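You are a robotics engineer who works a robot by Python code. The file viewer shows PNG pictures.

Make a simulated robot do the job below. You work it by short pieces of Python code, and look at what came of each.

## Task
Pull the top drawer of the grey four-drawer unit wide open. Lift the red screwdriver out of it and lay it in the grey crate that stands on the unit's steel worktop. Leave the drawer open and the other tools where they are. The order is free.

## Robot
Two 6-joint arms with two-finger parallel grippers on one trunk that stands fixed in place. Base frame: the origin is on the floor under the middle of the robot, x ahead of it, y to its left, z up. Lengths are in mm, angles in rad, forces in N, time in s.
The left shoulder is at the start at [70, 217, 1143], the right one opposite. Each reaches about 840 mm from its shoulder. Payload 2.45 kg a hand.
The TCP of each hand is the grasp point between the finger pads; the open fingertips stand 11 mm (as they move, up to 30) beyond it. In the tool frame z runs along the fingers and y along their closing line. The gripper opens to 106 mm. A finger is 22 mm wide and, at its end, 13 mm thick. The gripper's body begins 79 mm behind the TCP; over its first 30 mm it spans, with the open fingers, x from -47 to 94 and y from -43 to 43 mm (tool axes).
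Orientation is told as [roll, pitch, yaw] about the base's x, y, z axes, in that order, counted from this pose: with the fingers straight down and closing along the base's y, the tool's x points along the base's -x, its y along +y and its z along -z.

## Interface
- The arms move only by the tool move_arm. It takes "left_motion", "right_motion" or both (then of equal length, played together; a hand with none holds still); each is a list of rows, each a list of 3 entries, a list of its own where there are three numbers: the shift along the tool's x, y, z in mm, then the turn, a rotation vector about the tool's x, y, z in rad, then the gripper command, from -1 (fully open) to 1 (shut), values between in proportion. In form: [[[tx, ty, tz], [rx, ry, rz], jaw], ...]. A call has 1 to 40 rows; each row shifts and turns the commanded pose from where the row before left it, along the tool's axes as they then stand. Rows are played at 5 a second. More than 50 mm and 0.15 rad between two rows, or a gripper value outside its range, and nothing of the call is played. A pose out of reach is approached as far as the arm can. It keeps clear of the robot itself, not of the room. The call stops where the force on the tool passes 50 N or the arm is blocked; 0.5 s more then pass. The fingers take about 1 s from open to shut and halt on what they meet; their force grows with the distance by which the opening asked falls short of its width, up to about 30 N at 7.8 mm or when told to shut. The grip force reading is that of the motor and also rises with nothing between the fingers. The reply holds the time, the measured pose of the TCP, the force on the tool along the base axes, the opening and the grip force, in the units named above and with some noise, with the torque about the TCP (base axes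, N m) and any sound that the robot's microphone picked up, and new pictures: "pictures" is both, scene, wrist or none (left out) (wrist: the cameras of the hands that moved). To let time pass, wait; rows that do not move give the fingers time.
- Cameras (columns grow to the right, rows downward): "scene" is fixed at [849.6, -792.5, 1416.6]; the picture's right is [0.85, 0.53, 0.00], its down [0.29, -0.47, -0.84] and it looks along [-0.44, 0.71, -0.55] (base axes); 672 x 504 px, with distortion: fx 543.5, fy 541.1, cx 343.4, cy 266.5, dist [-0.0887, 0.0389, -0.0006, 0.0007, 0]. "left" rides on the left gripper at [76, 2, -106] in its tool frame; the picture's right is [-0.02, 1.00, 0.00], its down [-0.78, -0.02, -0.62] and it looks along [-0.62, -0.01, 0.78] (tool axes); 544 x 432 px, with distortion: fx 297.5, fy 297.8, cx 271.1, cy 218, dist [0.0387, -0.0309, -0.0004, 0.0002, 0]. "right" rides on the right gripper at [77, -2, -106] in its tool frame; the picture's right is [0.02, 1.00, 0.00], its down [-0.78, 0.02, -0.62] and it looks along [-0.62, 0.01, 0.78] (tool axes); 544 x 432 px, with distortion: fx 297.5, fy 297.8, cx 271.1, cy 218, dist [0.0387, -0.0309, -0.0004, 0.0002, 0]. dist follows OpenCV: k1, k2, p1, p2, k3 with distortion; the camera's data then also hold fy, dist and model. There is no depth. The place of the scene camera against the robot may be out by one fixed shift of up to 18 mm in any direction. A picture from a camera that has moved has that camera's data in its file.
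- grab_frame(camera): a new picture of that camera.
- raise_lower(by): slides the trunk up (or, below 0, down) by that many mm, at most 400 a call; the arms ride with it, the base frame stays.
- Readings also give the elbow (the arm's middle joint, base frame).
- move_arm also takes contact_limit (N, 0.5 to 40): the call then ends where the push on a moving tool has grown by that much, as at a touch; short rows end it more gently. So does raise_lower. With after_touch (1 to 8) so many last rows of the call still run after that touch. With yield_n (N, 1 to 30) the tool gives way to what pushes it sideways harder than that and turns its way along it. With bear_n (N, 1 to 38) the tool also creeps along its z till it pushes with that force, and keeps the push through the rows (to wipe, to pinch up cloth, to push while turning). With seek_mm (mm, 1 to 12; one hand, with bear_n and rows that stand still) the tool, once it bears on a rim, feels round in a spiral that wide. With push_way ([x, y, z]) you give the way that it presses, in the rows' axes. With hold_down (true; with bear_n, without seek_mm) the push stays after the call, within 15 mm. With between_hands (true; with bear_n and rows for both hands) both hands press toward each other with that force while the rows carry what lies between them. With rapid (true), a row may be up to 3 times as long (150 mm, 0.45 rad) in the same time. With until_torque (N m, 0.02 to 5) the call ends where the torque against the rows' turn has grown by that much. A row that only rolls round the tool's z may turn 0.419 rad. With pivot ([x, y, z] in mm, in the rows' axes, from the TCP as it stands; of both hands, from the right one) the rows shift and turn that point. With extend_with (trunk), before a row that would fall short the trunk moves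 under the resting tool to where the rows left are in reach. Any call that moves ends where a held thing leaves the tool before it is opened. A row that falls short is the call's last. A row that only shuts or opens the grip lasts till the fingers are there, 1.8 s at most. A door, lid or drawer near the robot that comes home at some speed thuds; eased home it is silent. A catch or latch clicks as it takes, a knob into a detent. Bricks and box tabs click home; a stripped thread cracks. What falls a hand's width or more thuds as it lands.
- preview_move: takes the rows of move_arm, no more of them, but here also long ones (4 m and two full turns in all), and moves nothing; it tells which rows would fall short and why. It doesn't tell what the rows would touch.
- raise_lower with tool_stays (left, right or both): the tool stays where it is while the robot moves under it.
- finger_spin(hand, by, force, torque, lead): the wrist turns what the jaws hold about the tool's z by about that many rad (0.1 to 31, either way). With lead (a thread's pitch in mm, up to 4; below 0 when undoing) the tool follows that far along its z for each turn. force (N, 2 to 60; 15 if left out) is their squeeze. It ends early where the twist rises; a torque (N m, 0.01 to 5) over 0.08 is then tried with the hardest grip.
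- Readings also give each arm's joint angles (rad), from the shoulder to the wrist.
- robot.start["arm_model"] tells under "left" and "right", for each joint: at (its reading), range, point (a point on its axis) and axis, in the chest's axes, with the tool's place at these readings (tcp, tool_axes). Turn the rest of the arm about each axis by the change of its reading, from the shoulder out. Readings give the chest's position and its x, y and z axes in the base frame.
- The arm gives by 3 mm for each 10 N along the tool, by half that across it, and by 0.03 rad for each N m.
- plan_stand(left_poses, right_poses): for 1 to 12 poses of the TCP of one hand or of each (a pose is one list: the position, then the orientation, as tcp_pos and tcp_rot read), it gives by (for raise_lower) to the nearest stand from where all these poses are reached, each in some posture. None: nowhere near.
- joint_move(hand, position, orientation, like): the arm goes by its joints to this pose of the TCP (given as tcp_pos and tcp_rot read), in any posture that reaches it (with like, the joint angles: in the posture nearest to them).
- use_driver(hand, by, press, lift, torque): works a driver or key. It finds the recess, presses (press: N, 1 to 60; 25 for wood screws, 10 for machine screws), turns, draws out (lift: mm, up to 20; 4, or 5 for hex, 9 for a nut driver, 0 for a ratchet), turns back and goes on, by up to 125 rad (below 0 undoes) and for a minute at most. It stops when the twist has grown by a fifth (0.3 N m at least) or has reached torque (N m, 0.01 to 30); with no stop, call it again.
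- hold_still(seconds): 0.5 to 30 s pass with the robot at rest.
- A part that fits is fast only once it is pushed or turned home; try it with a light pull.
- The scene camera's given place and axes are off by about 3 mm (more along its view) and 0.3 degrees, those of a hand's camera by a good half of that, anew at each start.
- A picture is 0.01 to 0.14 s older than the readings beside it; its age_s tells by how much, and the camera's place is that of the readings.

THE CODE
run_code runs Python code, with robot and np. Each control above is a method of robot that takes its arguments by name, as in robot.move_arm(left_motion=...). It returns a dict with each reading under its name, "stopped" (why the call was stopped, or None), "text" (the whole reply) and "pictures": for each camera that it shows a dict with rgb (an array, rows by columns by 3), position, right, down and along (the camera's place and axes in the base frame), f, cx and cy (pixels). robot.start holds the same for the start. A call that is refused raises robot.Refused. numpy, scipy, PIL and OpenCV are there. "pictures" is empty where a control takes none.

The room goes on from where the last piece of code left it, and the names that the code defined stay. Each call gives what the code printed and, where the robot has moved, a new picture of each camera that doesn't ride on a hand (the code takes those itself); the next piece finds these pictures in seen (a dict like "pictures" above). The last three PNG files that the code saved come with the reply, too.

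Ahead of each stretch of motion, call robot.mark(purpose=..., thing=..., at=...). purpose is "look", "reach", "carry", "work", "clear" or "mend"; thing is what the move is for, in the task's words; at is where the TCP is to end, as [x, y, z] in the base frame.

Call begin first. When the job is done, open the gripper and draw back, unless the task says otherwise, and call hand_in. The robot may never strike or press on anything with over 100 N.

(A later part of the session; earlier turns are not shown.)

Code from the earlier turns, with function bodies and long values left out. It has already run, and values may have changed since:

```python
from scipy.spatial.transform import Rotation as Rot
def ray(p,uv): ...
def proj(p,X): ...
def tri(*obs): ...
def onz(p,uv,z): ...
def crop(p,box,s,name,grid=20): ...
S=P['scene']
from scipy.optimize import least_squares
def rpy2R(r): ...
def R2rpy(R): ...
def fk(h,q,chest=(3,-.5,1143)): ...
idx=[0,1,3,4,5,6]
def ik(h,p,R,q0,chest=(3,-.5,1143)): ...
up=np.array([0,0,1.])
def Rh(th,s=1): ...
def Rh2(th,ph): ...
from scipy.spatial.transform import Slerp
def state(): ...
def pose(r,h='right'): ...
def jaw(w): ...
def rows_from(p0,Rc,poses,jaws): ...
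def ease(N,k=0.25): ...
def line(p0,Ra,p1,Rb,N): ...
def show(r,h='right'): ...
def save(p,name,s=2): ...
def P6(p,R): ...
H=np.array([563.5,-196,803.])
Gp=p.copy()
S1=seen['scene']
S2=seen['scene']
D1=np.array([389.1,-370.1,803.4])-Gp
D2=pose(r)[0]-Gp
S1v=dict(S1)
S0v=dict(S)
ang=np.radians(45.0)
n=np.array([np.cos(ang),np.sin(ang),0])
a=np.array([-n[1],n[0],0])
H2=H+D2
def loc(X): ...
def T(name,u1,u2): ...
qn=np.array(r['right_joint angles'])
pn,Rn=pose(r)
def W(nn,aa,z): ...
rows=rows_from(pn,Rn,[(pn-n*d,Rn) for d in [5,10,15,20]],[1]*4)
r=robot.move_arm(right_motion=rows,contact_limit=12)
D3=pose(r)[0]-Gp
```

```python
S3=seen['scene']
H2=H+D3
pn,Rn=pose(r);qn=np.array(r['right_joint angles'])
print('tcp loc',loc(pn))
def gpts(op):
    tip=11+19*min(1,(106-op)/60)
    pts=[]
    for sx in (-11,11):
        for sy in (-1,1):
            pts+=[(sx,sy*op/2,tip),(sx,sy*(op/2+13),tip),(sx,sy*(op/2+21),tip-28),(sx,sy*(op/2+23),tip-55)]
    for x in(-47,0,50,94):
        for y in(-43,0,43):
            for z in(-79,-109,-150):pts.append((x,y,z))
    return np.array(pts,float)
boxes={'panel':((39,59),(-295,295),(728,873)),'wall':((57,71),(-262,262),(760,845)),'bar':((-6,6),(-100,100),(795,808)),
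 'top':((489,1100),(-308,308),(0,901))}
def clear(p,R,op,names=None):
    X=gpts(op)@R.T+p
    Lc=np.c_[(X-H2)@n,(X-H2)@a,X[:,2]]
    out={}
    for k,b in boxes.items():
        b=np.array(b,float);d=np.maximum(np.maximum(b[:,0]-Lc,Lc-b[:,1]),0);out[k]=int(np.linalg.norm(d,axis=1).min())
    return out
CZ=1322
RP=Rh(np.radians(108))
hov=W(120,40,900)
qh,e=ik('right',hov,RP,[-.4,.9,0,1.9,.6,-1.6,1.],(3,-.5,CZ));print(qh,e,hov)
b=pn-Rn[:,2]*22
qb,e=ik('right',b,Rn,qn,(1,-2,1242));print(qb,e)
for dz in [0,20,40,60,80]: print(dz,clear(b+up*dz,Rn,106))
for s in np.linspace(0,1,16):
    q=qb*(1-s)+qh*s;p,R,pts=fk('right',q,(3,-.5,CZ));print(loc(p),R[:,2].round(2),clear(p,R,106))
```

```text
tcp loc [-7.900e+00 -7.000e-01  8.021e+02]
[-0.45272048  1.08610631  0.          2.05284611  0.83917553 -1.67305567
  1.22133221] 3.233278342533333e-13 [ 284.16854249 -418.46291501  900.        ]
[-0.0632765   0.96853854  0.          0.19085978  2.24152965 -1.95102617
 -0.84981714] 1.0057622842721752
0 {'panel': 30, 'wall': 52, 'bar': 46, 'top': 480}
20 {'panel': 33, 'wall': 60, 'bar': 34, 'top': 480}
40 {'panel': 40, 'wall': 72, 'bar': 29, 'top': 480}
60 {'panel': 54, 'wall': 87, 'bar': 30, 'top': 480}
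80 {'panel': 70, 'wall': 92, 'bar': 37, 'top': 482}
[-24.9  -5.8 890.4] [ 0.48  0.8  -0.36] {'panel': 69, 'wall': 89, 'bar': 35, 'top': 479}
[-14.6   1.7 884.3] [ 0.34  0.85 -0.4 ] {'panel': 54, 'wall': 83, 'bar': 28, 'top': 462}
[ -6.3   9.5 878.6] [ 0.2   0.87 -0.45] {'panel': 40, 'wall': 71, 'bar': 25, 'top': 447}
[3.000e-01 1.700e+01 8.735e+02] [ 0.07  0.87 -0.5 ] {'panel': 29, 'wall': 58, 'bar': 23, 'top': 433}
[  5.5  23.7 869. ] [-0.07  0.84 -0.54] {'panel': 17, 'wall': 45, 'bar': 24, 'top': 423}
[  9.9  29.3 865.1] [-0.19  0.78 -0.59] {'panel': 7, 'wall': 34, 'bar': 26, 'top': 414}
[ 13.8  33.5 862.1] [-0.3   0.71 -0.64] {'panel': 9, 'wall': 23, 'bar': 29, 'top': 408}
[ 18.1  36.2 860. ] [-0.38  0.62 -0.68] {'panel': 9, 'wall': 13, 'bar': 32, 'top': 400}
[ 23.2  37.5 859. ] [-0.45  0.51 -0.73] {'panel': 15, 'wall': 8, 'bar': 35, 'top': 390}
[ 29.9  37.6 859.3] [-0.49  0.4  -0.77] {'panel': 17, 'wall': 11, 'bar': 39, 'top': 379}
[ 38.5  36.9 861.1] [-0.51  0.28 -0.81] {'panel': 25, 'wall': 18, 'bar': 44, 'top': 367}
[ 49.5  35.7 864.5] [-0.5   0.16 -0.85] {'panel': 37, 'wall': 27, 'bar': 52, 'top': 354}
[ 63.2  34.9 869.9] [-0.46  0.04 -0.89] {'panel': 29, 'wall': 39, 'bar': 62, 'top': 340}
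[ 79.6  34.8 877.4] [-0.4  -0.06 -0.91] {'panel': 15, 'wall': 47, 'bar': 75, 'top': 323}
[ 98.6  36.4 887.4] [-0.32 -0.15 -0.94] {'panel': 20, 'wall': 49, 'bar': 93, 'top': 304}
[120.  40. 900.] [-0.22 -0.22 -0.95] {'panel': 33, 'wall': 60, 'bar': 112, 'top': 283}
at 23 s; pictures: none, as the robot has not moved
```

```python
from math import comb
def bez(ctrl,s):
    m=len(ctrl)-1;return sum(comb(m,i)*s**i*(1-s)**(m-i)*np.array(c) for i,c in enumerate(ctrl))
def arc(ctrl,Ra,Rb,N,rf=lambda s:s):
    sl=Slerp([0,1],Rot.from_matrix([Ra,Rb]))
    return [(bez(ctrl,s),sl(float(np.clip(rf(min(s,1)),0,1))).as_matrix()) for s in ease(N)]
RP=Rh(np.radians(107))
hov=W(122,55,890)
CZ=1332
b=pn-Rn[:,2]*16
b2=b+up*90
path=arc([b2,W(-5,5,1000),W(150,55,1010),hov],Rn,RP,22,lambda s:s**1.1)
q,e=ik('right',b,Rn,qn,(1,-2,1242));print(q,e)
for dz in [0,20,30,40,50,60,80]: print(dz,clear(b+up*dz,Rn,106))
for pp,RR in path:
    q,e=ik('right',pp,RR,q,(1,-2,CZ));print(loc(pp),q[idx].round(2),round(e,1),clear(pp,RR,106))
for th in [90,95,100,107,115]:
    for nn in [100,130]:
        qq,e=ik('right',W(nn,30,805),Rh(np.radians(th)),q,(3,-.5,CZ));print(th,nn,qq[idx].round(2),round(e,1))
```

```text
[-0.16322371  0.97210865  0.          0.31076476  2.33623385 -1.9000437
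 -0.8107555 ] 1.5105649413177898e-13
0 {'panel': 24, 'wall': 46, 'bar': 44, 'top': 474}
20 {'panel': 27, 'wall': 54, 'bar': 31, 'top': 474}
30 {'panel': 30, 'wall': 60, 'bar': 26, 'top': 474}
40 {'panel': 35, 'wall': 66, 'bar': 23, 'top': 474}
50 {'panel': 41, 'wall': 74, 'bar': 23, 'top': 474}
60 {'panel': 49, 'wall': 82, 'bar': 24, 'top': 475}
80 {'panel': 66, 'wall': 86, 'bar': 31, 'top': 476}
[-22.1  -4.3 899.5] [-0.24  0.99  0.39  2.4  -1.86 -0.79] 0.0 {'panel': 68, 'wall': 86, 'bar': 38, 'top': 477}
[-21.   -3.8 904.4] [-0.39  1.03  0.55  2.53 -1.78 -0.76] 0.0 {'panel': 68, 'wall': 86, 'bar': 41, 'top': 475}
[-18.8  -2.8 912.3] [-0.58  1.1   0.72  2.69 -1.66 -0.75] 0.0 {'panel': 67, 'wall': 87, 'bar': 48, 'top': 472}
[-14.8  -1.1 922.6] [-0.78  1.21  0.87  2.86 -1.55 -0.78] 2.3 {'panel': 66, 'wall': 88, 'bar': 57, 'top': 467}
[ -8.3   1.5 934.6] [-0.81  1.25  0.9   2.86 -1.53 -0.75] 16.6 {'panel': 64, 'wall': 89, 'bar': 68, 'top': 459}
[  1.6   5.2 947.3] [-0.84  1.31  0.95  2.86 -1.5  -0.71] 33.9 {'panel': 62, 'wall': 91, 'bar': 81, 'top': 447}
[ 13.1   9.4 957.9] [-0.87  1.37  1.    2.86 -1.46 -0.66] 50.4 {'panel': 62, 'wall': 94, 'bar': 92, 'top': 434}
[ 25.8  14.  966.2] [-0.9   1.44  1.05  2.86 -1.41 -0.61] 65.8 {'panel': 63, 'wall': 96, 'bar': 103, 'top': 419}
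[ 39.3  18.9 972.2] [-0.94  1.5   1.12  2.86 -1.34 -0.55] 79.8 {'panel': 64, 'wall': 97, 'bar': 113, 'top': 403}
[ 53.1  23.8 975.9] [-0.95  1.57  1.18  2.84 -1.27 -0.46] 91.9 {'panel': 65, 'wall': 98, 'bar': 121, 'top': 387}
[ 66.8  28.8 977.2] [-0.81  1.57  1.29  2.57 -1.22 -0.17] 100.2 {'panel': 66, 'wall': 99, 'bar': 127, 'top': 370}
[ 80.1  33.7 976.1] [-0.68  1.57  1.47  2.23 -1.18  0.2 ] 101.8 {'panel': 67, 'wall': 99, 'bar': 132, 'top': 354}
[ 92.4  38.4 972.5] [-0.6   1.57  1.68  1.9  -1.16  0.6 ] 95.5 {'panel': 68, 'wall': 98, 'bar': 135, 'top': 339}
[103.4  42.7 966.3] [-0.57  1.57  1.85  1.64 -1.17  0.92] 82.6 {'panel': 67, 'wall': 96, 'bar': 137, 'top': 325}
[112.6  46.6 957.6] [-0.59  1.57  1.97  1.46 -1.18  1.14] 65.7 {'panel': 65, 'wall': 93, 'bar': 137, 'top': 313}
[119.6  49.8 946.2] [-0.62  1.57  2.04  1.34 -1.19  1.28] 46.8 {'panel': 60, 'wall': 88, 'bar': 134, 'top': 302}
[124.   52.4 932.2] [-0.66  1.57  2.09  1.24 -1.19  1.37] 27.1 {'panel': 52, 'wall': 79, 'bar': 128, 'top': 292}
[125.4  53.9 918.7] [-0.69  1.57  2.11  1.17 -1.18  1.43] 10.7 {'panel': 44, 'wall': 70, 'bar': 121, 'top': 285}
[124.9  54.6 906.9] [-0.62  1.36  2.11  1.03 -1.36  1.37] 0.0 {'panel': 36, 'wall': 62, 'bar': 114, 'top': 282}
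[123.6  54.9 897.7] [-0.51  1.09  2.08  0.84 -1.59  1.25] 0.0 {'panel': 29, 'wall': 55, 'bar': 108, 'top': 281}
[122.4  55.  892. ] [-0.47  0.99  2.06  0.76 -1.67  1.2 ] 0.0 {'panel': 25, 'wall': 51, 'bar': 104, 'top': 281}
[122.  55. 890.] [-0.46  0.96  2.05  0.73 -1.69  1.18] 0.0 {'panel': 23, 'wall': 49, 'bar': 103, 'top': 281}
90 100 [-0.64  1.05  1.79  0.93 -1.05  1.  ] 0.0
90 130 [-0.52  0.9   1.79  0.82 -1.2   0.97] 0.0
95 100 [-0.56  0.95  1.79  0.81 -1.22  1.  ] 0.0
95 130 [-0.44  0.81  1.78  0.7  -1.35  0.96] 0.0
100 100 [-0.48  0.85  1.78  0.68 -1.38  0.98] 0.0
100 130 [-0.38  0.72  1.76  0.58 -1.48  0.93] 0.0
107 100 [-0.38  0.72  1.75  0.5  -1.56  0.93] 0.0
107 130 [-0.29  0.6   1.72  0.39 -1.64  0.88] 0.0
115 100 [-0.29  0.58  1.69  0.28 -1.72  0.86] 0.0
115 130 [-0.21  0.48  1.66  0.17 -1.77  0.82] 0.0
at 23 s; pictures: none, as the robot has not moved
```

```python
def gpts(op):
    tip=11+19*min(1,(106-op)/60)
    pts=[]
    for sx in (-11,0,11):
        for sy in (-1,1):
            k=np.array([(sx,sy*op/2,tip),(sx,sy*(op/2+13),tip),(sx,sy*(op/2+21),tip-28),(sx,sy*(op/2+23),tip-55),(sx,sy*43,-79)],float)
            for i in range(4): pts+=list(np.linspace(k[i],k[i+1],5))
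    for x in np.linspace(-47,94,10):
        for y in np.linspace(-43,43,7):
            for z in(-79,-109,-150):pts.append((x,y,z))
    return np.array(pts,float)
CZ=1372
qb,e=ik('right',b,Rn,qn,(1,-2,1242))
hov=W(122,55,900)
qh,e=ik('right',hov,RP,[-.4,.9,0,1.9,.6,-1.6,1.],(1,-2,CZ));print(qh,e)
for dq in [np.zeros(7),np.array([0,.2,0,.15,0,0,0])]:
  print()
  for s in np.linspace(0,1,16):
    q=bez([qb,(qb+qh)/2+dq,qh],s);p,R,pts=fk('right',q,(1,-2,CZ));print(loc(p).round(),q[idx].round(2),clear(p,R,106),clear(p,R,50)['panel'])
```

```text
[-0.42673751  0.80310213  0.          1.97134343  0.58182225 -1.6985873
  1.07257325] 4.0425736181508e-12

[-22.  -4. 938.] [-0.16  0.97  0.31  2.34 -1.9  -0.81] {'panel': 69, 'wall': 94, 'bar': 69, 'top': 483} 50
[ -8.  14. 924.] [-0.18  0.96  0.42  2.22 -1.89 -0.69] {'panel': 57, 'wall': 79, 'bar': 53, 'top': 460} 33
[  4.  33. 912.] [-0.2   0.95  0.53  2.1  -1.87 -0.56] {'panel': 51, 'wall': 71, 'bar': 42, 'top': 440} 23
[ 12.  50. 900.] [-0.22  0.94  0.64  1.99 -1.86 -0.43] {'panel': 49, 'wall': 68, 'bar': 35, 'top': 424} 20
[ 18.  65. 891.] [-0.23  0.93  0.75  1.87 -1.85 -0.31] {'panel': 41, 'wall': 68, 'bar': 31, 'top': 412} 13
[ 22.  77. 882.] [-0.25  0.92  0.86  1.75 -1.83 -0.18] {'panel': 29, 'wall': 53, 'bar': 30, 'top': 402} 0
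[ 26.  87. 874.] [-0.27  0.9   0.97  1.63 -1.82 -0.06] {'panel': 21, 'wall': 39, 'bar': 30, 'top': 396} 0
[ 30.  93. 868.] [-0.29  0.89  1.09  1.52 -1.81  0.07] {'panel': 14, 'wall': 28, 'bar': 30, 'top': 389} 0
[ 34.  96. 863.] [-0.3   0.88  1.2   1.4  -1.79  0.19] {'panel': 9, 'wall': 21, 'bar': 30, 'top': 380} 0
[ 39.  95. 860.] [-0.32  0.87  1.31  1.28 -1.78  0.32] {'panel': 10, 'wall': 21, 'bar': 32, 'top': 370} 1
[ 47.  92. 858.] [-0.34  0.86  1.42  1.17 -1.77  0.44] {'panel': 18, 'wall': 26, 'bar': 37, 'top': 359} 6
[ 57.  87. 860.] [-0.36  0.85  1.53  1.05 -1.75  0.57] {'panel': 29, 'wall': 33, 'bar': 44, 'top': 347} 11
[ 69.  80. 864.] [-0.37  0.84  1.64  0.93 -1.74  0.7 ] {'panel': 22, 'wall': 44, 'bar': 54, 'top': 333} 0
[ 84.  72. 872.] [-0.39  0.83  1.75  0.82 -1.73  0.82] {'panel': 7, 'wall': 38, 'bar': 69, 'top': 318} 0
[102.  63. 884.] [-0.41  0.81  1.86  0.7  -1.71  0.95] {'panel': 14, 'wall': 43, 'bar': 89, 'top': 300} 0
[122.  55. 900.] [-0.43  0.8   1.97  0.58 -1.7   1.07] {'panel': 33, 'wall': 59, 'bar': 112, 'top': 282} 21

[-22.  -4. 938.] [-0.16  0.97  0.31  2.34 -1.9  -0.81] {'panel': 69, 'wall': 94, 'bar': 69, 'top': 483} 50
[ -9.   6. 933.] [-0.18  0.99  0.44  2.22 -1.89 -0.69] {'panel': 60, 'wall': 84, 'bar': 63, 'top': 463} 39
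[  1.  16. 928.] [-0.2   1.    0.57  2.1  -1.87 -0.56] {'panel': 55, 'wall': 79, 'bar': 59, 'top': 445} 31
[  8.  27. 922.] [-0.22  1.    0.69  1.99 -1.86 -0.43] {'panel': 55, 'wall': 77, 'bar': 57, 'top': 429} 27
[ 13.  37. 915.] [-0.23  1.01  0.81  1.87 -1.85 -0.31] {'panel': 56, 'wall': 78, 'bar': 57, 'top': 418} 27
[ 16.  46. 909.] [-0.25  1.    0.93  1.75 -1.83 -0.18] {'panel': 52, 'wall': 79, 'bar': 58, 'top': 409} 25
[ 20.  53. 903.] [-0.27  1.    1.05  1.63 -1.82 -0.06] {'panel': 40, 'wall': 65, 'bar': 60, 'top': 403} 14
[ 23.  57. 897.] [-0.29  0.99  1.16  1.52 -1.81  0.07] {'panel': 30, 'wall': 52, 'bar': 61, 'top': 394} 4
[ 28.  60. 892.] [-0.3   0.98  1.27  1.4  -1.79  0.19] {'panel': 25, 'wall': 41, 'bar': 62, 'top': 384} 0
[ 35.  62. 888.] [-0.32  0.97  1.38  1.28 -1.78  0.32] {'panel': 26, 'wall': 33, 'bar': 63, 'top': 373} 0
[ 44.  62. 885.] [-0.34  0.95  1.48  1.17 -1.77  0.44] {'panel': 31, 'wall': 30, 'bar': 65, 'top': 361} 0
[ 55.  61. 883.] [-0.36  0.93  1.59  1.05 -1.75  0.57] {'panel': 36, 'wall': 35, 'bar': 69, 'top': 348} 10
[ 69.  59. 884.] [-0.37  0.9   1.69  0.93 -1.74  0.7 ] {'panel': 24, 'wall': 47, 'bar': 75, 'top': 333} 1
[ 85.  58. 886.] [-0.39  0.87  1.78  0.82 -1.73  0.82] {'panel': 16, 'wall': 50, 'bar': 84, 'top': 317} 0
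[103.  56. 892.] [-0.41  0.84  1.88  0.7  -1.71  0.95] {'panel': 23, 'wall': 51, 'bar': 97, 'top': 299} 1
[122.  55. 900.] [-0.43  0.8   1.97  0.58 -1.7   1.07] {'panel': 33, 'wall': 59, 'bar': 112, 'top': 282} 21
at 23 s; pictures: none, as the robot has not moved
```

```python
def smooth_path(ctrl,qa,qz,N,chest,w=(1,2,1,1,1.5,1)):
    out=[];q=qa.copy();w=np.array(w)
    for s in ease(N):
        tgt=bez(ctrl,s);ql=qa*(1-s)+qz*s
        def f(x):
            qq=np.zeros(7);qq[idx]=x
            return np.r_[fk('right',qq,chest)[0]-tgt,3*w*(x-ql[idx])]
        x=least_squares(f,q[idx]).x;q=np.zeros(7);q[idx]=x
        p,R,_=fk('right',q,chest);out.append((tgt,R,q))
    return out
hov=W(128,55,895)
qh,e=ik('right',hov,RP,qh,(1,-2,CZ))
pth=smooth_path([b+up*130,W(20,25,960),W(140,65,990),hov],qb,qh,22,(1,-2,CZ))
Rl=Rn
for p,R,q in pth:
    print(loc(p).round(),q[idx].round(2),clear(p,R,106),clear(p,R,50)['panel'],round(Rot.from_matrix(Rl.T@R).magnitude(),3));Rl=R
```

```text
[-22.  -4. 938.] [-0.16  0.97  0.32  2.33 -1.9  -0.8 ] {'panel': 68, 'wall': 94, 'bar': 69, 'top': 482} 50 0.013
[-20.  -2. 939.] [-0.17  0.98  0.34  2.31 -1.9  -0.77] {'panel': 67, 'wall': 93, 'bar': 70, 'top': 479} 48 0.04
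[-16.  -0. 941.] [-0.17  0.99  0.38  2.27 -1.91 -0.72] {'panel': 65, 'wall': 91, 'bar': 71, 'top': 473} 47 0.068
[-10.   4. 944.] [-0.17  1.    0.44  2.21 -1.92 -0.65] {'panel': 62, 'wall': 89, 'bar': 73, 'top': 465} 44 0.095
[ -1.   8. 947.] [-0.17  1.01  0.52  2.14 -1.93 -0.56] {'panel': 58, 'wall': 87, 'bar': 76, 'top': 453} 42 0.123
[ 10.  14. 951.] [-0.16  1.02  0.63  2.04 -1.95 -0.44] {'panel': 55, 'wall': 85, 'bar': 81, 'top': 436} 41 0.151
[ 22.  19. 954.] [-0.16  1.03  0.75  1.94 -1.97 -0.33] {'panel': 52, 'wall': 84, 'bar': 87, 'top': 420} 40 0.149
[ 35.  25. 957.] [-0.15  1.03  0.87  1.85 -1.98 -0.22] {'panel': 50, 'wall': 83, 'bar': 94, 'top': 403} 41 0.145
[ 48.  30. 959.] [-0.14  1.02  0.99  1.75 -1.99 -0.11] {'panel': 50, 'wall': 83, 'bar': 100, 'top': 387} 42 0.141
[ 61.  35. 960.] [-0.14  1.02  1.12  1.66 -2.    0.  ] {'panel': 50, 'wall': 83, 'bar': 107, 'top': 372} 45 0.138
[ 73.  40. 960.] [-0.14  1.    1.24  1.56 -2.    0.11] {'panel': 52, 'wall': 84, 'bar': 114, 'top': 357} 47 0.137
[ 85.  44. 959.] [-0.15  0.99  1.37  1.45 -2.    0.23] {'panel': 54, 'wall': 86, 'bar': 120, 'top': 340} 48 0.139
[ 96.  48. 956.] [-0.16  0.97  1.5   1.34 -1.99  0.34] {'panel': 58, 'wall': 88, 'bar': 127, 'top': 326} 49 0.143
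[106.  51. 952.] [-0.19  0.94  1.62  1.22 -1.97  0.45] {'panel': 62, 'wall': 90, 'bar': 133, 'top': 311} 49 0.149
[114.  54. 946.] [-0.22  0.92  1.73  1.08 -1.95  0.56] {'panel': 63, 'wall': 90, 'bar': 137, 'top': 298} 48 0.154
[121.  56. 938.] [-0.26  0.88  1.83  0.94 -1.91  0.67] {'panel': 61, 'wall': 88, 'bar': 139, 'top': 287} 46 0.155
[126.  56. 927.] [-0.31  0.85  1.9   0.8  -1.86  0.78] {'panel': 57, 'wall': 82, 'bar': 135, 'top': 280} 42 0.153
[128.  56. 917.] [-0.35  0.81  1.94  0.69 -1.81  0.88] {'panel': 50, 'wall': 75, 'bar': 129, 'top': 276} 37 0.122
[129.  56. 908.] [-0.37  0.78  1.95  0.62 -1.77  0.95] {'panel': 42, 'wall': 67, 'bar': 122, 'top': 275} 31 0.094
[129.  56. 901.] [-0.39  0.76  1.95  0.57 -1.74  1.  ] {'panel': 36, 'wall': 60, 'bar': 116, 'top': 275} 27 0.067
[128.  55. 897.] [-0.4   0.75  1.95  0.54 -1.73  1.03] {'panel': 31, 'wall': 56, 'bar': 112, 'top': 275} 25 0.04
[128.  55. 895.] [-0.4   0.75  1.95  0.53 -1.72  1.04] {'panel': 30, 'wall': 55, 'bar': 110, 'top': 275} 24 0.013
at 23 s; pictures: none, as the robot has not moved
```

```python
pth=smooth_path([b+up*130,W(20,25,955),W(140,65,985),hov],qb,qh,26,(1,-2,CZ),w=(1,1.5,1,1,6,1))
Q=np.array([q for _,_,q in pth]);print(Q.min(0).round(2),Q.max(0).round(2),min(clear(p,R,50)['panel'] for p,R,q in pth))
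assert Q[:,5].min()>-1.95 and Q[:,1].max()<1.35
robot.mark(purpose='clear',thing='top drawer handle',at=[float(x) for x in b+up*130])
rows=[[[0,0,0],[0,0,0],jaw(40)]]+rows_from(pn,Rn,line(pn,Rn,b,Rn,4),[-1]*4)
r=robot.move_arm(right_motion=rows);show(r)
if r['stopped'] is None and r['right_opening']>95:
    r=robot.raise_lower(by=130);show(r)
    p,R=pose(r);ch=np.array(r['chest position'])
    qa,e=ik('right',p,R,r['right_joint angles'],ch)
    pth=smooth_path([p,W(20,25,955),W(140,65,985),hov],qa,ik('right',hov,RP,qh,ch)[0],26,ch,w=(1,1.5,1,1,6,1))
    rows=rows_from(p,R,[(x[0],x[1]) for x in pth],[jaw(w) for w in np.interp(np.arange(26),[0,12,22,25],[106,106,60,60])])
    print(max(np.linalg.norm(x[1]) for x in rows))
    print(robot.preview_move(right_motion=rows)['text'])
```

```text
[-0.4   0.75  0.    0.32  0.53 -1.9  -0.8 ] [-0.17  1.11  0.    1.97  2.33 -1.72  1.04] 24
t
 25.0
 stopped
 None
 tcp_pos=[213.7, -551.8, 810.3]
 tcp_rot=[1.2, 0.09, -0.567]
 contact_force=[-0.8, 0.6, 0.1]
 torque=[0.0, 0.02, 0.01]
 opening=106.2
 grip_force=0.0
 joint angles=[-0.206, 0.986, 0.0, 0.346, 2.377, -1.892, -0.801]
 chest
 [1.0, -1.4, 1242.1]
t
 27.3
 stopped
 None
 tcp_pos=[213.6, -550.2, 940.5]
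 tcp_rot=[1.2, 0.09, -0.567]
 contact_force=[-0.5, 0.4, -1.5]
 torque=[-0.01, 0.0, -0.01]
 opening=106.2
 grip_force=0.1
 joint angles=[-0.222, 0.986, 0.0, 0.363, 2.391, -1.883, -0.798]
 chest
 [1.9, -1.7, 1372.2]
0.12315523276297
every row is in reach
at 27 s; pictures: scene
```

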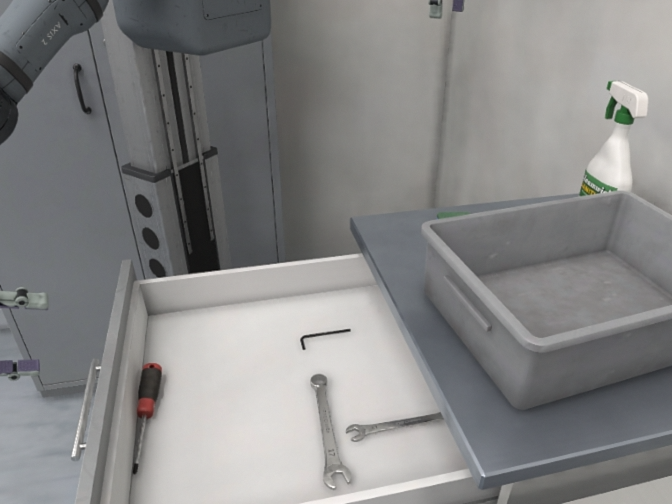

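```python
S4=seen['scene']
W5=robot.grab_frame(camera='right')['pictures']['right'];save(W5,'w5.png')
robot.mark(purpose='reach',thing='red screwdriver',at=[float(x) for x in W(95,35,820)])
r=robot.move_arm(right_motion=rows);show(r)
W6=robot.grab_frame(camera='right')['pictures']['right'];save(W6,'w6.png')
print(loc(pose(r)[0]),loc(W6['position']))
```

```text
t
 32.9
 stopped
 None
 tcp_pos=[279.8, -403.0, 895.6]
 tcp_rot=[-0.301, 0.002, -0.785]
 contact_force=[-1.0, 0.0, -0.4]
 torque=[0.01, -0.05, -0.02]
 opening=59.6
 grip_force=0.0
 joint angles=[-0.41, 0.768, 0.0, 1.96, 0.55, -1.712, 1.054]
 chest
 [2.3, 0.5, 1372.4]
[127.8  54.  895.6] [158.7 130.5 997.7]
at 33 s; pictures: scene, w5.png, w6.png
```

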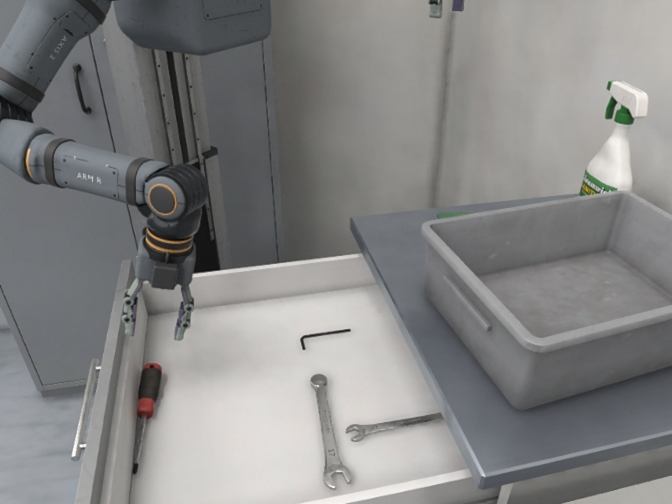

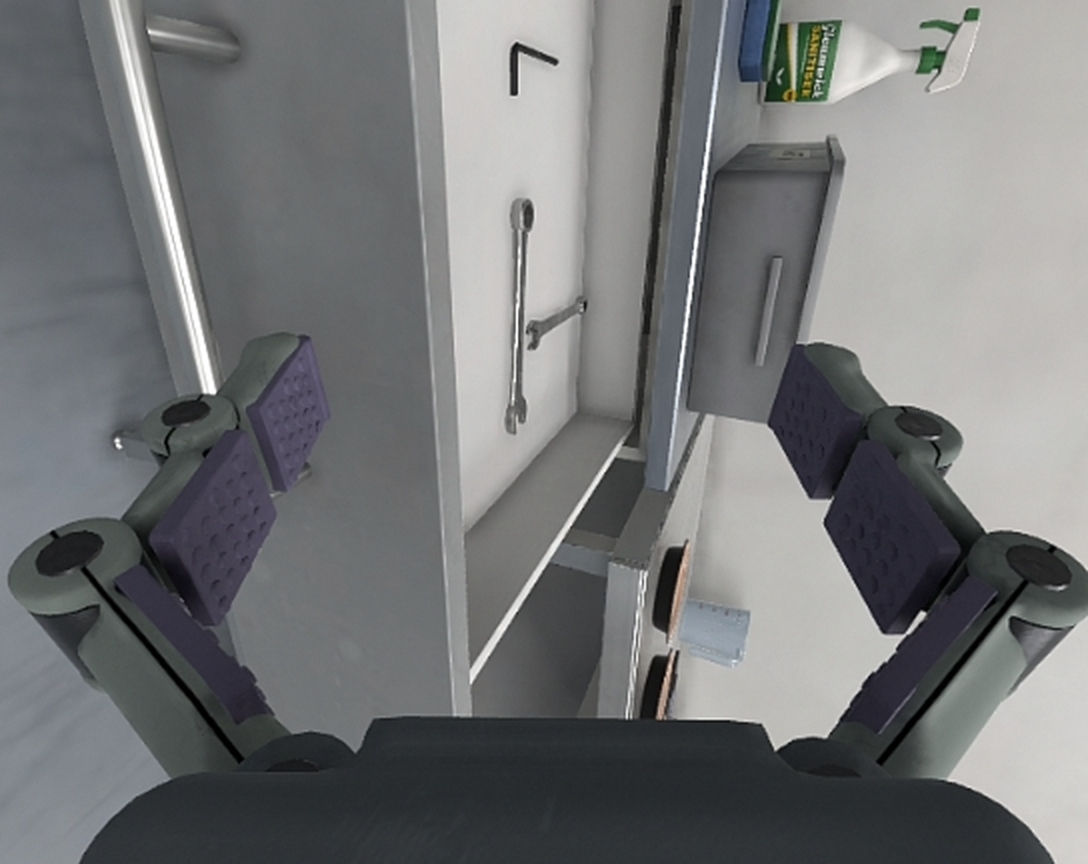

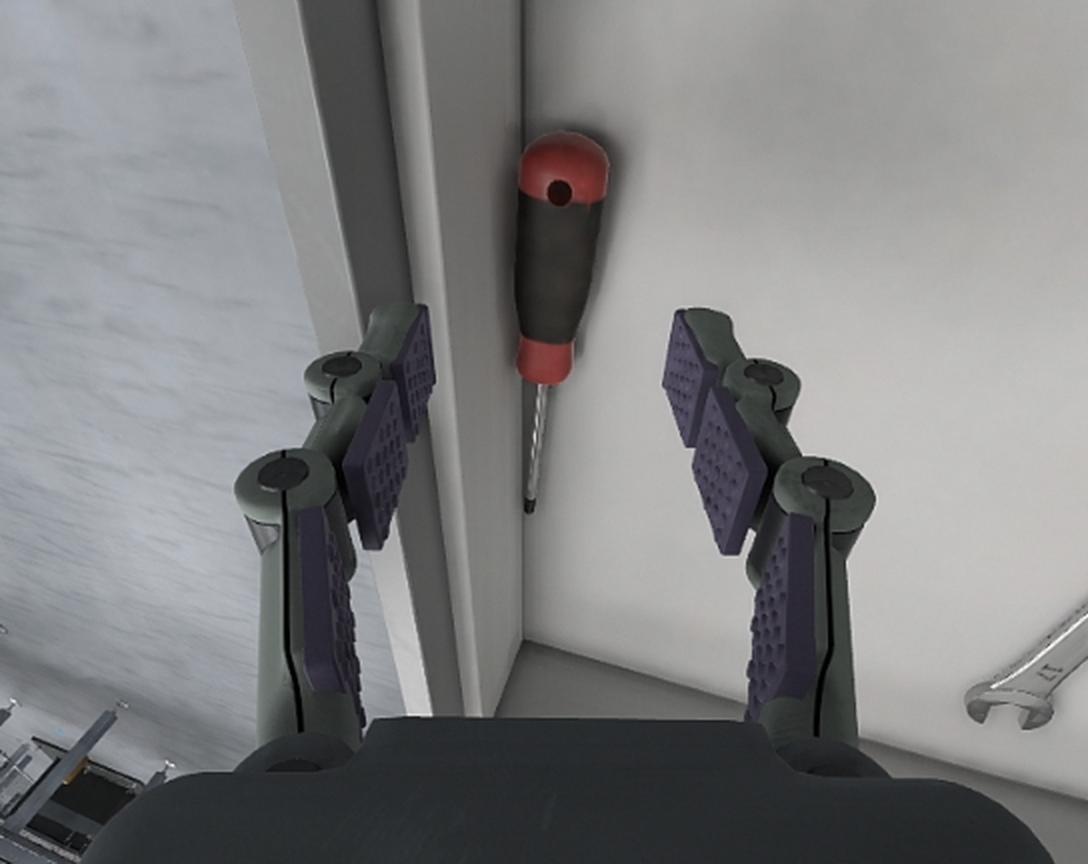

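```python
def avg(cam,k=6):
    ps=[robot.grab_frame(camera=cam)['pictures'][cam] for _ in range(k)]
    p=dict(ps[0]);p['rgb']=np.mean([x['rgb'] for x in ps],0).round().astype(np.uint8)
    for key in ['position','right','down','along']: p[key]=np.mean([x[key] for x in ps],0)
    return p
S5=avg('scene');W6=avg('right')
crop(W6,(170,50,380,270),6,'a.png',10)
crop(S5,(100,260,210,480),6,'b.png',10)
crop(S,(30,150,110,265),10,'c.png',10)
```

```text
at 33 s; pictures: a.png, b.png, c.png
```

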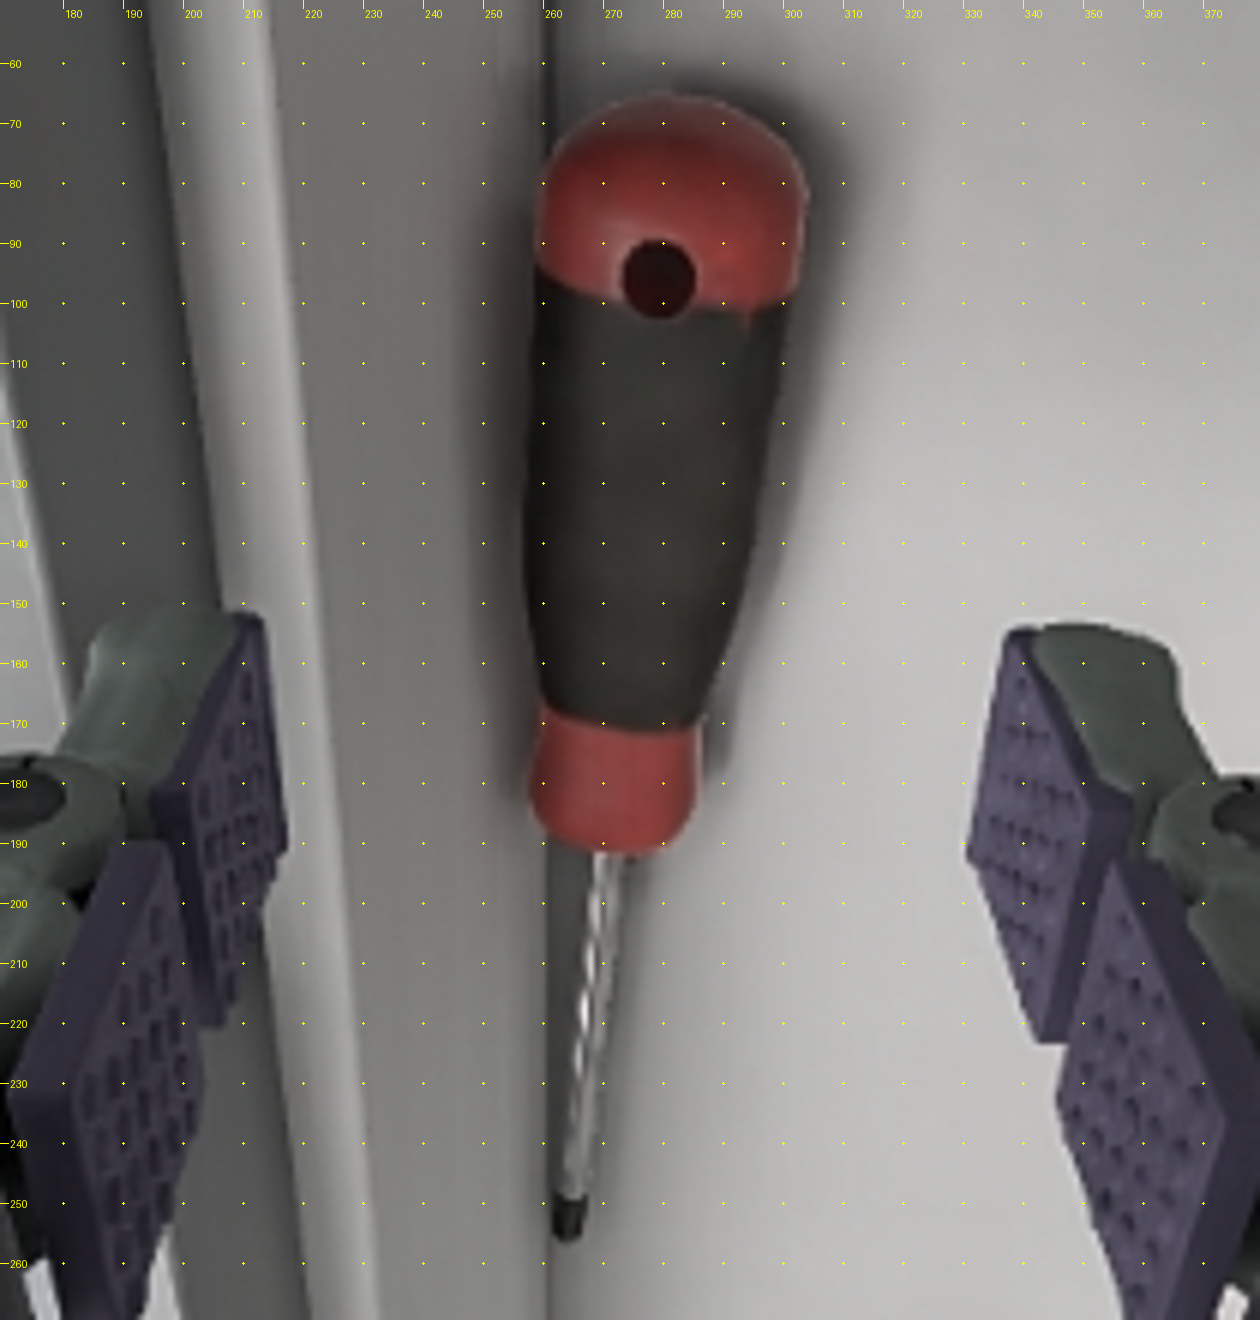

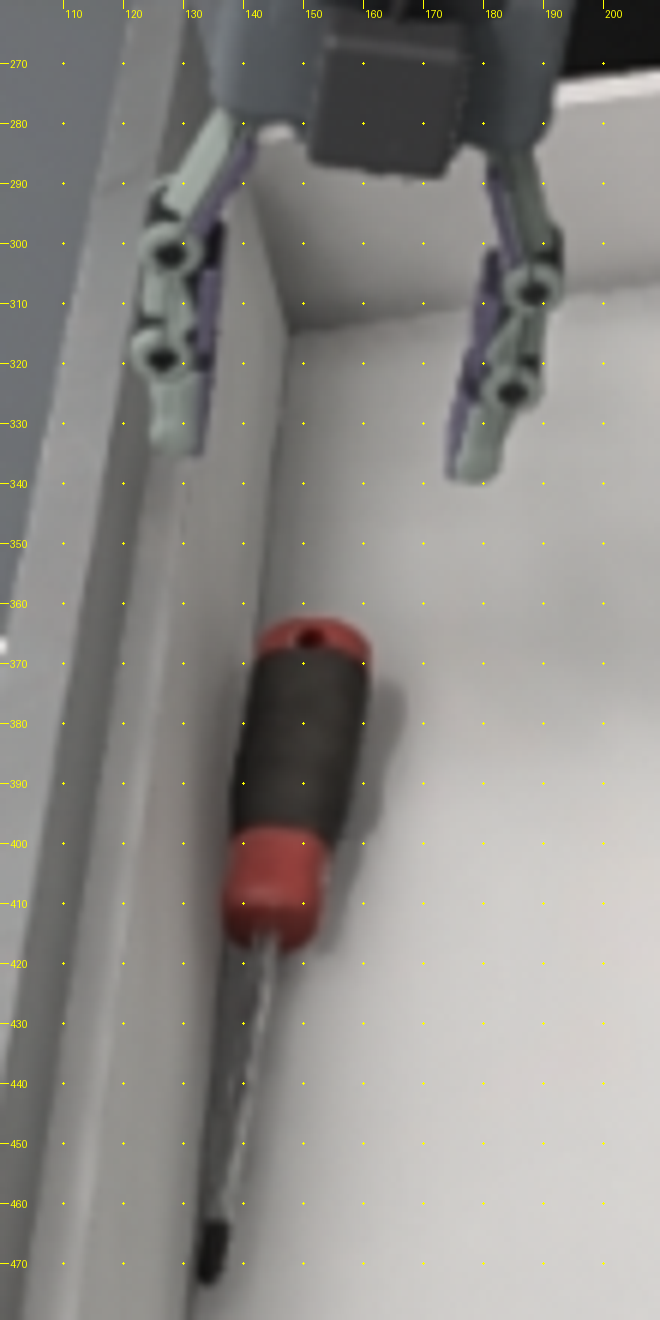

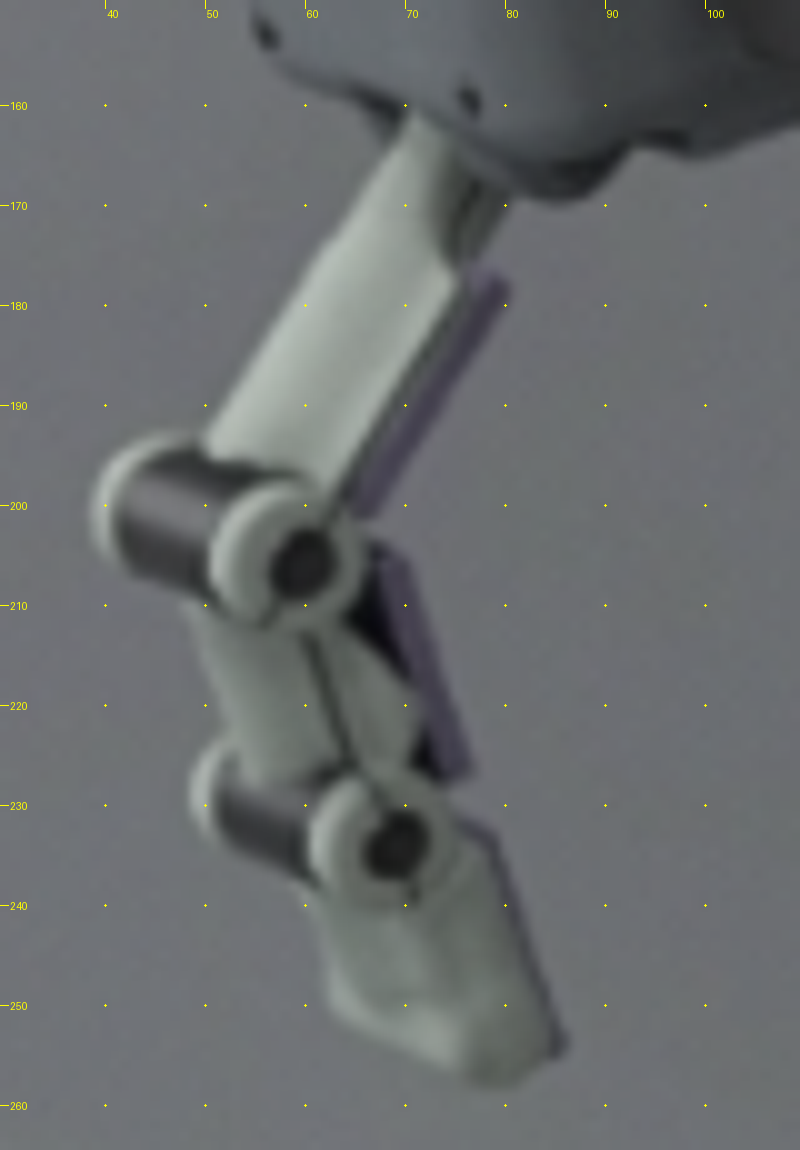

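```python
np.set_printoptions(suppress=True,linewidth=150)
def T2(name,u1,u2):
    X,e=tri((W6,u1),(S5,u2));print(name,loc(X),e);return X
T2('hole',(279.3,96),(151,365.6))
T2('tip start',(264.3,249.3),(135.4,463))
T2('tip end',(263.8,256),(133.7,473))
T2('black/red top',(271.5,170.5),(145.3,397))
p,R=pose(r)
for nm,u1,u2 in [('L pad far corner',(217.3,191),(133,335.5)),('R pad far corner',(330.5,192),(173.7,339))]:
    X=T2(nm,u1,u2);print('   tool',(R.T@(X-p)).round(1))
def ontool(P_,uv,x):
    o,d=ray(P_,uv);o=R.T@(o-p);d=R.T@d;return (o+d*(x-o[0])/d[0]).round(1)
for uv,x in [((217.3,191),-10),((330.5,192),-10),((213,152),10),((336.7,154.5),10),((184,155),11),((365,157),11),((152.5,187),11),((400.5,190),11),((117,243),12),((438,249),12)]: print(uv,ontool(W6,uv,x))
for z in [768,771,774]:
    print(z,'wall foot',[loc(onz(W6,uv,z)) for uv in [(261,10),(261,55),(261,265),(261.5,319)]],loc(onz(S5,(147.7,314.7),z)),loc(onz(S5,(130.3,478),z)))
for v,(u1,u2),z in [(83,(259,304),787),(100,(258.7,300.5),787),(120,(257.8,297.3),786),(140,(256.7,295.3),785),(170,(259.3,286),783),(181,(257.5,285.3),782),(195,(268,273),781)]:
    print(v,loc(onz(W6,(u1,v),z)),loc(onz(W6,(u2,v),z)))
print('butt',loc(onz(W6,(281.5,72),787)))
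print('box top',loc(onz(W6,(214,55),844)),loc(onz(W6,(232.5,265),844)),loc(onz(W6,(195,55),844)))
print('panel top',loc(onz(W6,(148,0),872)),loc(onz(W6,(214,355),872)),loc(onz(W6,(116,0),872)))
```

```text
hole [101.   71.3 801.4] [4.1, 4.1]
tip start [ 83.  -99.1 775.2] [4.3, 4.3]
tip end [  81.2 -113.3  771.9] [4.5, 4.5]
black/red top [ 94.1  10.1 792.8] [4.4, 4.4]
L pad far corner [ 92.8  47.5 885.9] [4.7, 4.7]
   tool [ -6.5 -30.6  19.7]
R pad far corner [148.9  48.6 869.5] [3.2, 3.2]
   tool [-5.4 27.9 18.7]
(217.3, 191) [-10.  -26.9  24.7]
(330.5, 192) [-10.   32.8  25.4]
(213, 152) [ 10.  -27.7  29.1]
(336.7, 154.5) [10.  33.5 28.6]
(184, 155) [ 11.  -40.4  23.3]
(365, 157) [11.  46.2 24.3]
(152.5, 187) [ 11.  -46.6  -5. ]
(400.5, 190) [11.  53.4 -4.5]
(117, 243) [ 12.  -46.9 -38.6]
(438, 249) [ 12.   52.7 -39.5]
768 wall foot [array([ 81.5, 114.5, 768. ]), array([ 81.4,  88.2, 768. ]), array([  81.2, -132.4,  768. ]), array([  82. , -242.8,  768. ])] [ 73.8 258.8 768. ] [  71.4 -116.5  768. ]
771 wall foot [array([ 82.5, 114.7, 771. ]), array([ 82.4,  88.7, 771. ]), array([  82.3, -129. ,  771. ]), array([  83. , -237.9,  771. ])] [ 74.6 254.7 771. ] [  72.2 -118.9  771. ]
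774 wall foot [array([ 83.5, 114.9, 774. ]), array([ 83.4,  89.3, 774. ]), array([  83.3, -125.5,  774. ]), array([  84., -233.,  774.])] [ 75.4 250.7 774. ] [  73.1 -121.2  774. ]
83 [ 86.3  74.3 787. ] [118.2  77.3 787. ]
100 [ 86.   62.9 787. ] [116.7  66.2 787. ]
120 [ 84.9  47.8 786. ] [115.3  51.7 786. ]
140 [ 83.5  31.3 785. ] [114.8  35.9 785. ]
170 [ 84.8   3.5 783. ] [108.4   7.8 783. ]
181 [ 82.7  -8.5 782. ] [108.1  -3.5 782. ]
195 [ 92.4 -22.  781. ] [ 97.2 -21.  781. ]
butt [102.3  82.7 787. ]
box top [ 82.1 100.3 844. ] [ 82.  -53.8 844. ] [ 71.3  99.5 844. ]
panel top [ 69.5 123.1 872. ] [  67.8 -157.6  872. ] [ 54.3 122.7 872. ]
at 33 s; pictures: none, as the robot has not moved
```

```python
p,R=pose(r)
t1=W(124.5,58,833)
robot.mark(purpose='reach',thing='red screwdriver',at=[float(x) for x in W(122,58,821)])
rows=rows_from(p,R,arc([p,W(135,57,865),t1],R,RP,9),[jaw(44)]*9)
r=robot.move_arm(right_motion=rows);show(r)
W7=avg('right',4);save(W7,'w.png');S7=avg('scene',4);crop(S7,(100,300,210,480),6,'b.png',10)
print(loc(pose(r)[0]))
```

```text
t
 35.0
 stopped
 None
 tcp_pos=[275.7, -403.2, 832.5]
 tcp_rot=[-0.295, -0.005, -0.79]
 contact_force=[-0.7, 0.6, 0.8]
 torque=[0.01, 0.04, 0.02]
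 opening=43.6
 grip_force=0.1
 joint angles=[-0.37, 0.571, 0.0, 1.773, 0.353, -1.6, 0.916]
 chest
 [2.3, 0.6, 1372.4]
[124.8  56.8 832.5]
at 35 s; pictures: scene, w.png, b.png
```

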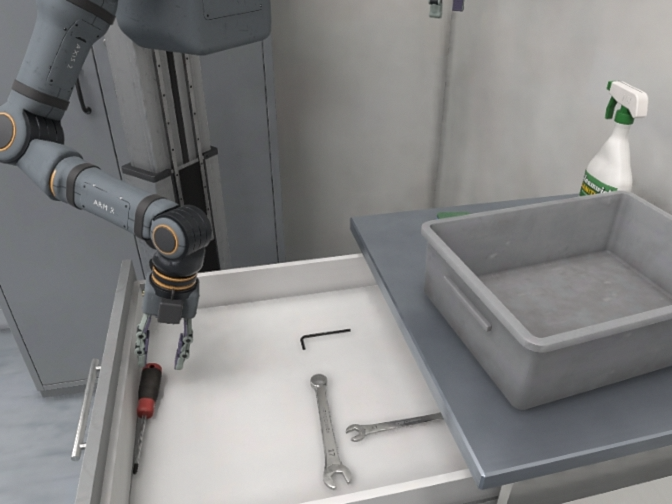

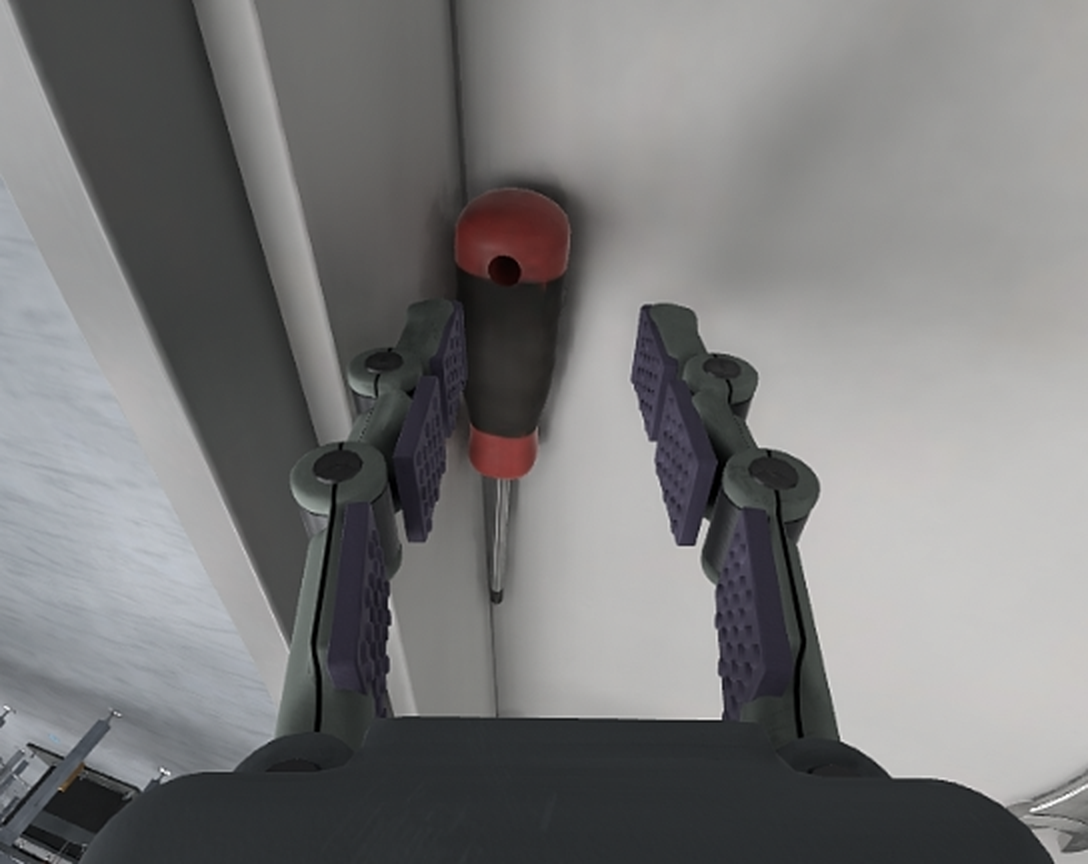

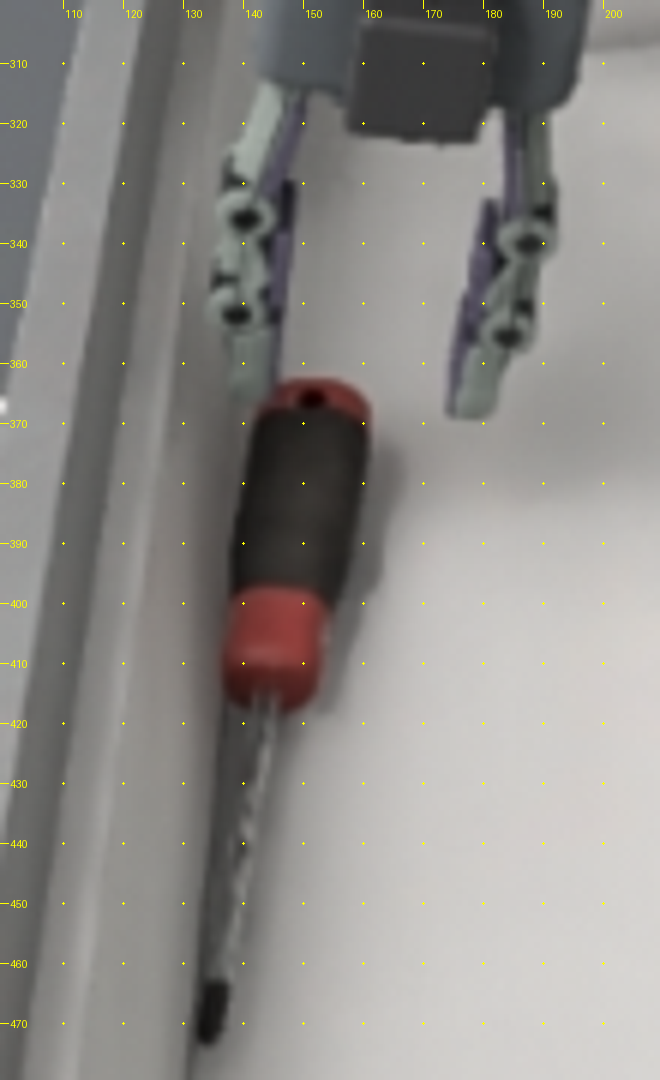

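```python
p,R=pose(r)
def fix(P_,R_):
    Q=dict(P_);Q['position']=P_['position']-3.0*R_[:,1];return Q
W6c=fix(W6,RP);W7c=fix(W7,RP)
for nm,u1,u2 in [('hole',(279.3,96),(252.2,134.8)),('tip',(264.3,249.3),(248.3,295.3)),('b/r',(271.5,170.5),(250,216.5))]:
    X,e=tri((W6c,u1),(W7c,u2));print(nm,loc(X),e)
for z in [768,771]:
    print([loc(onz(W7c,uv,z)) for uv in [(226,0),(232,85),(248,355)]])
print('box top',loc(onz(W7c,(127,0),844)),loc(onz(W7c,(174,210),844)))
print('handle',loc(onz(W7c,(227,122),787)),loc(onz(W7c,(285,122),787)))
for uv,x in [((231,151),10),((204,153),11),((174,186),11),((145,239),12),((320,153),10),((348,157),11)]:
    t=ontool(W7c,uv,x);print(t,loc(p+R@t))
```

```text
hole [ 97.   66.3 784.1] [0.5, 0.5]
tip [  81.5 -109.   765.3] [0.3, 0.3]
b/r [ 90.4   0.4 775.8] [0.1, 0.1]
[array([ 78.7, 125.7, 768. ]), array([ 79.1,  87.1, 768. ]), array([  78.9, -223.9,  768. ])]
[array([ 80. , 125.9, 771. ]), array([ 80.4,  87.9, 771. ]), array([  80.2, -217.5,  771. ])]
box top [ 81.2 129.1 844. ] [ 80.4  53.1 844. ]
handle [ 83.1  73.2 787. ] [115.8  77.4 787. ]
[ 10.  -22.7  33.7] [ 93.3  66.8 806.8]
[ 11.  -35.3  28.7] [ 82.7  67.9 815.2]
[ 11.  -42.3  -1.5] [ 84.8  68.  846.2]
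[ 12.  -43.  -34.6] [ 93.8  69.2 878. ]
[10.  22.4 33.6] [136.5  66.5 793.8]
[11.  35.3 27.8] [150.5  67.5 795.6]
at 35 s; pictures: none, as the robot has not moved
```

```python
t2=p-n*1.0-up*18
rows=rows_from(p,R,[(p+(t2-p)*s,R) for s in np.linspace(0,1,10)[1:]],[jaw(44)]*9)
r=robot.move_arm(right_motion=rows,contact_limit=3);show(r)
W8=avg('right',3);save(W8,'w.png')
print(loc(pose(r)[0]))
```

```text
t
 37.2
 stopped
 None
 tcp_pos=[273.2, -403.9, 814.9]
 tcp_rot=[-0.294, -0.005, -0.788]
 contact_force=[0.5, 0.2, 0.9]
 torque=[-0.02, 0.03, 0.0]
 opening=43.6
 grip_force=0.0
 joint angles=[-0.361, 0.532, 0.0, 1.719, 0.316, -1.56, 0.89]
 chest
 [2.2, 0.6, 1372.4]
[122.5  58.1 814.9]
at 37 s; pictures: scene, w.png
```

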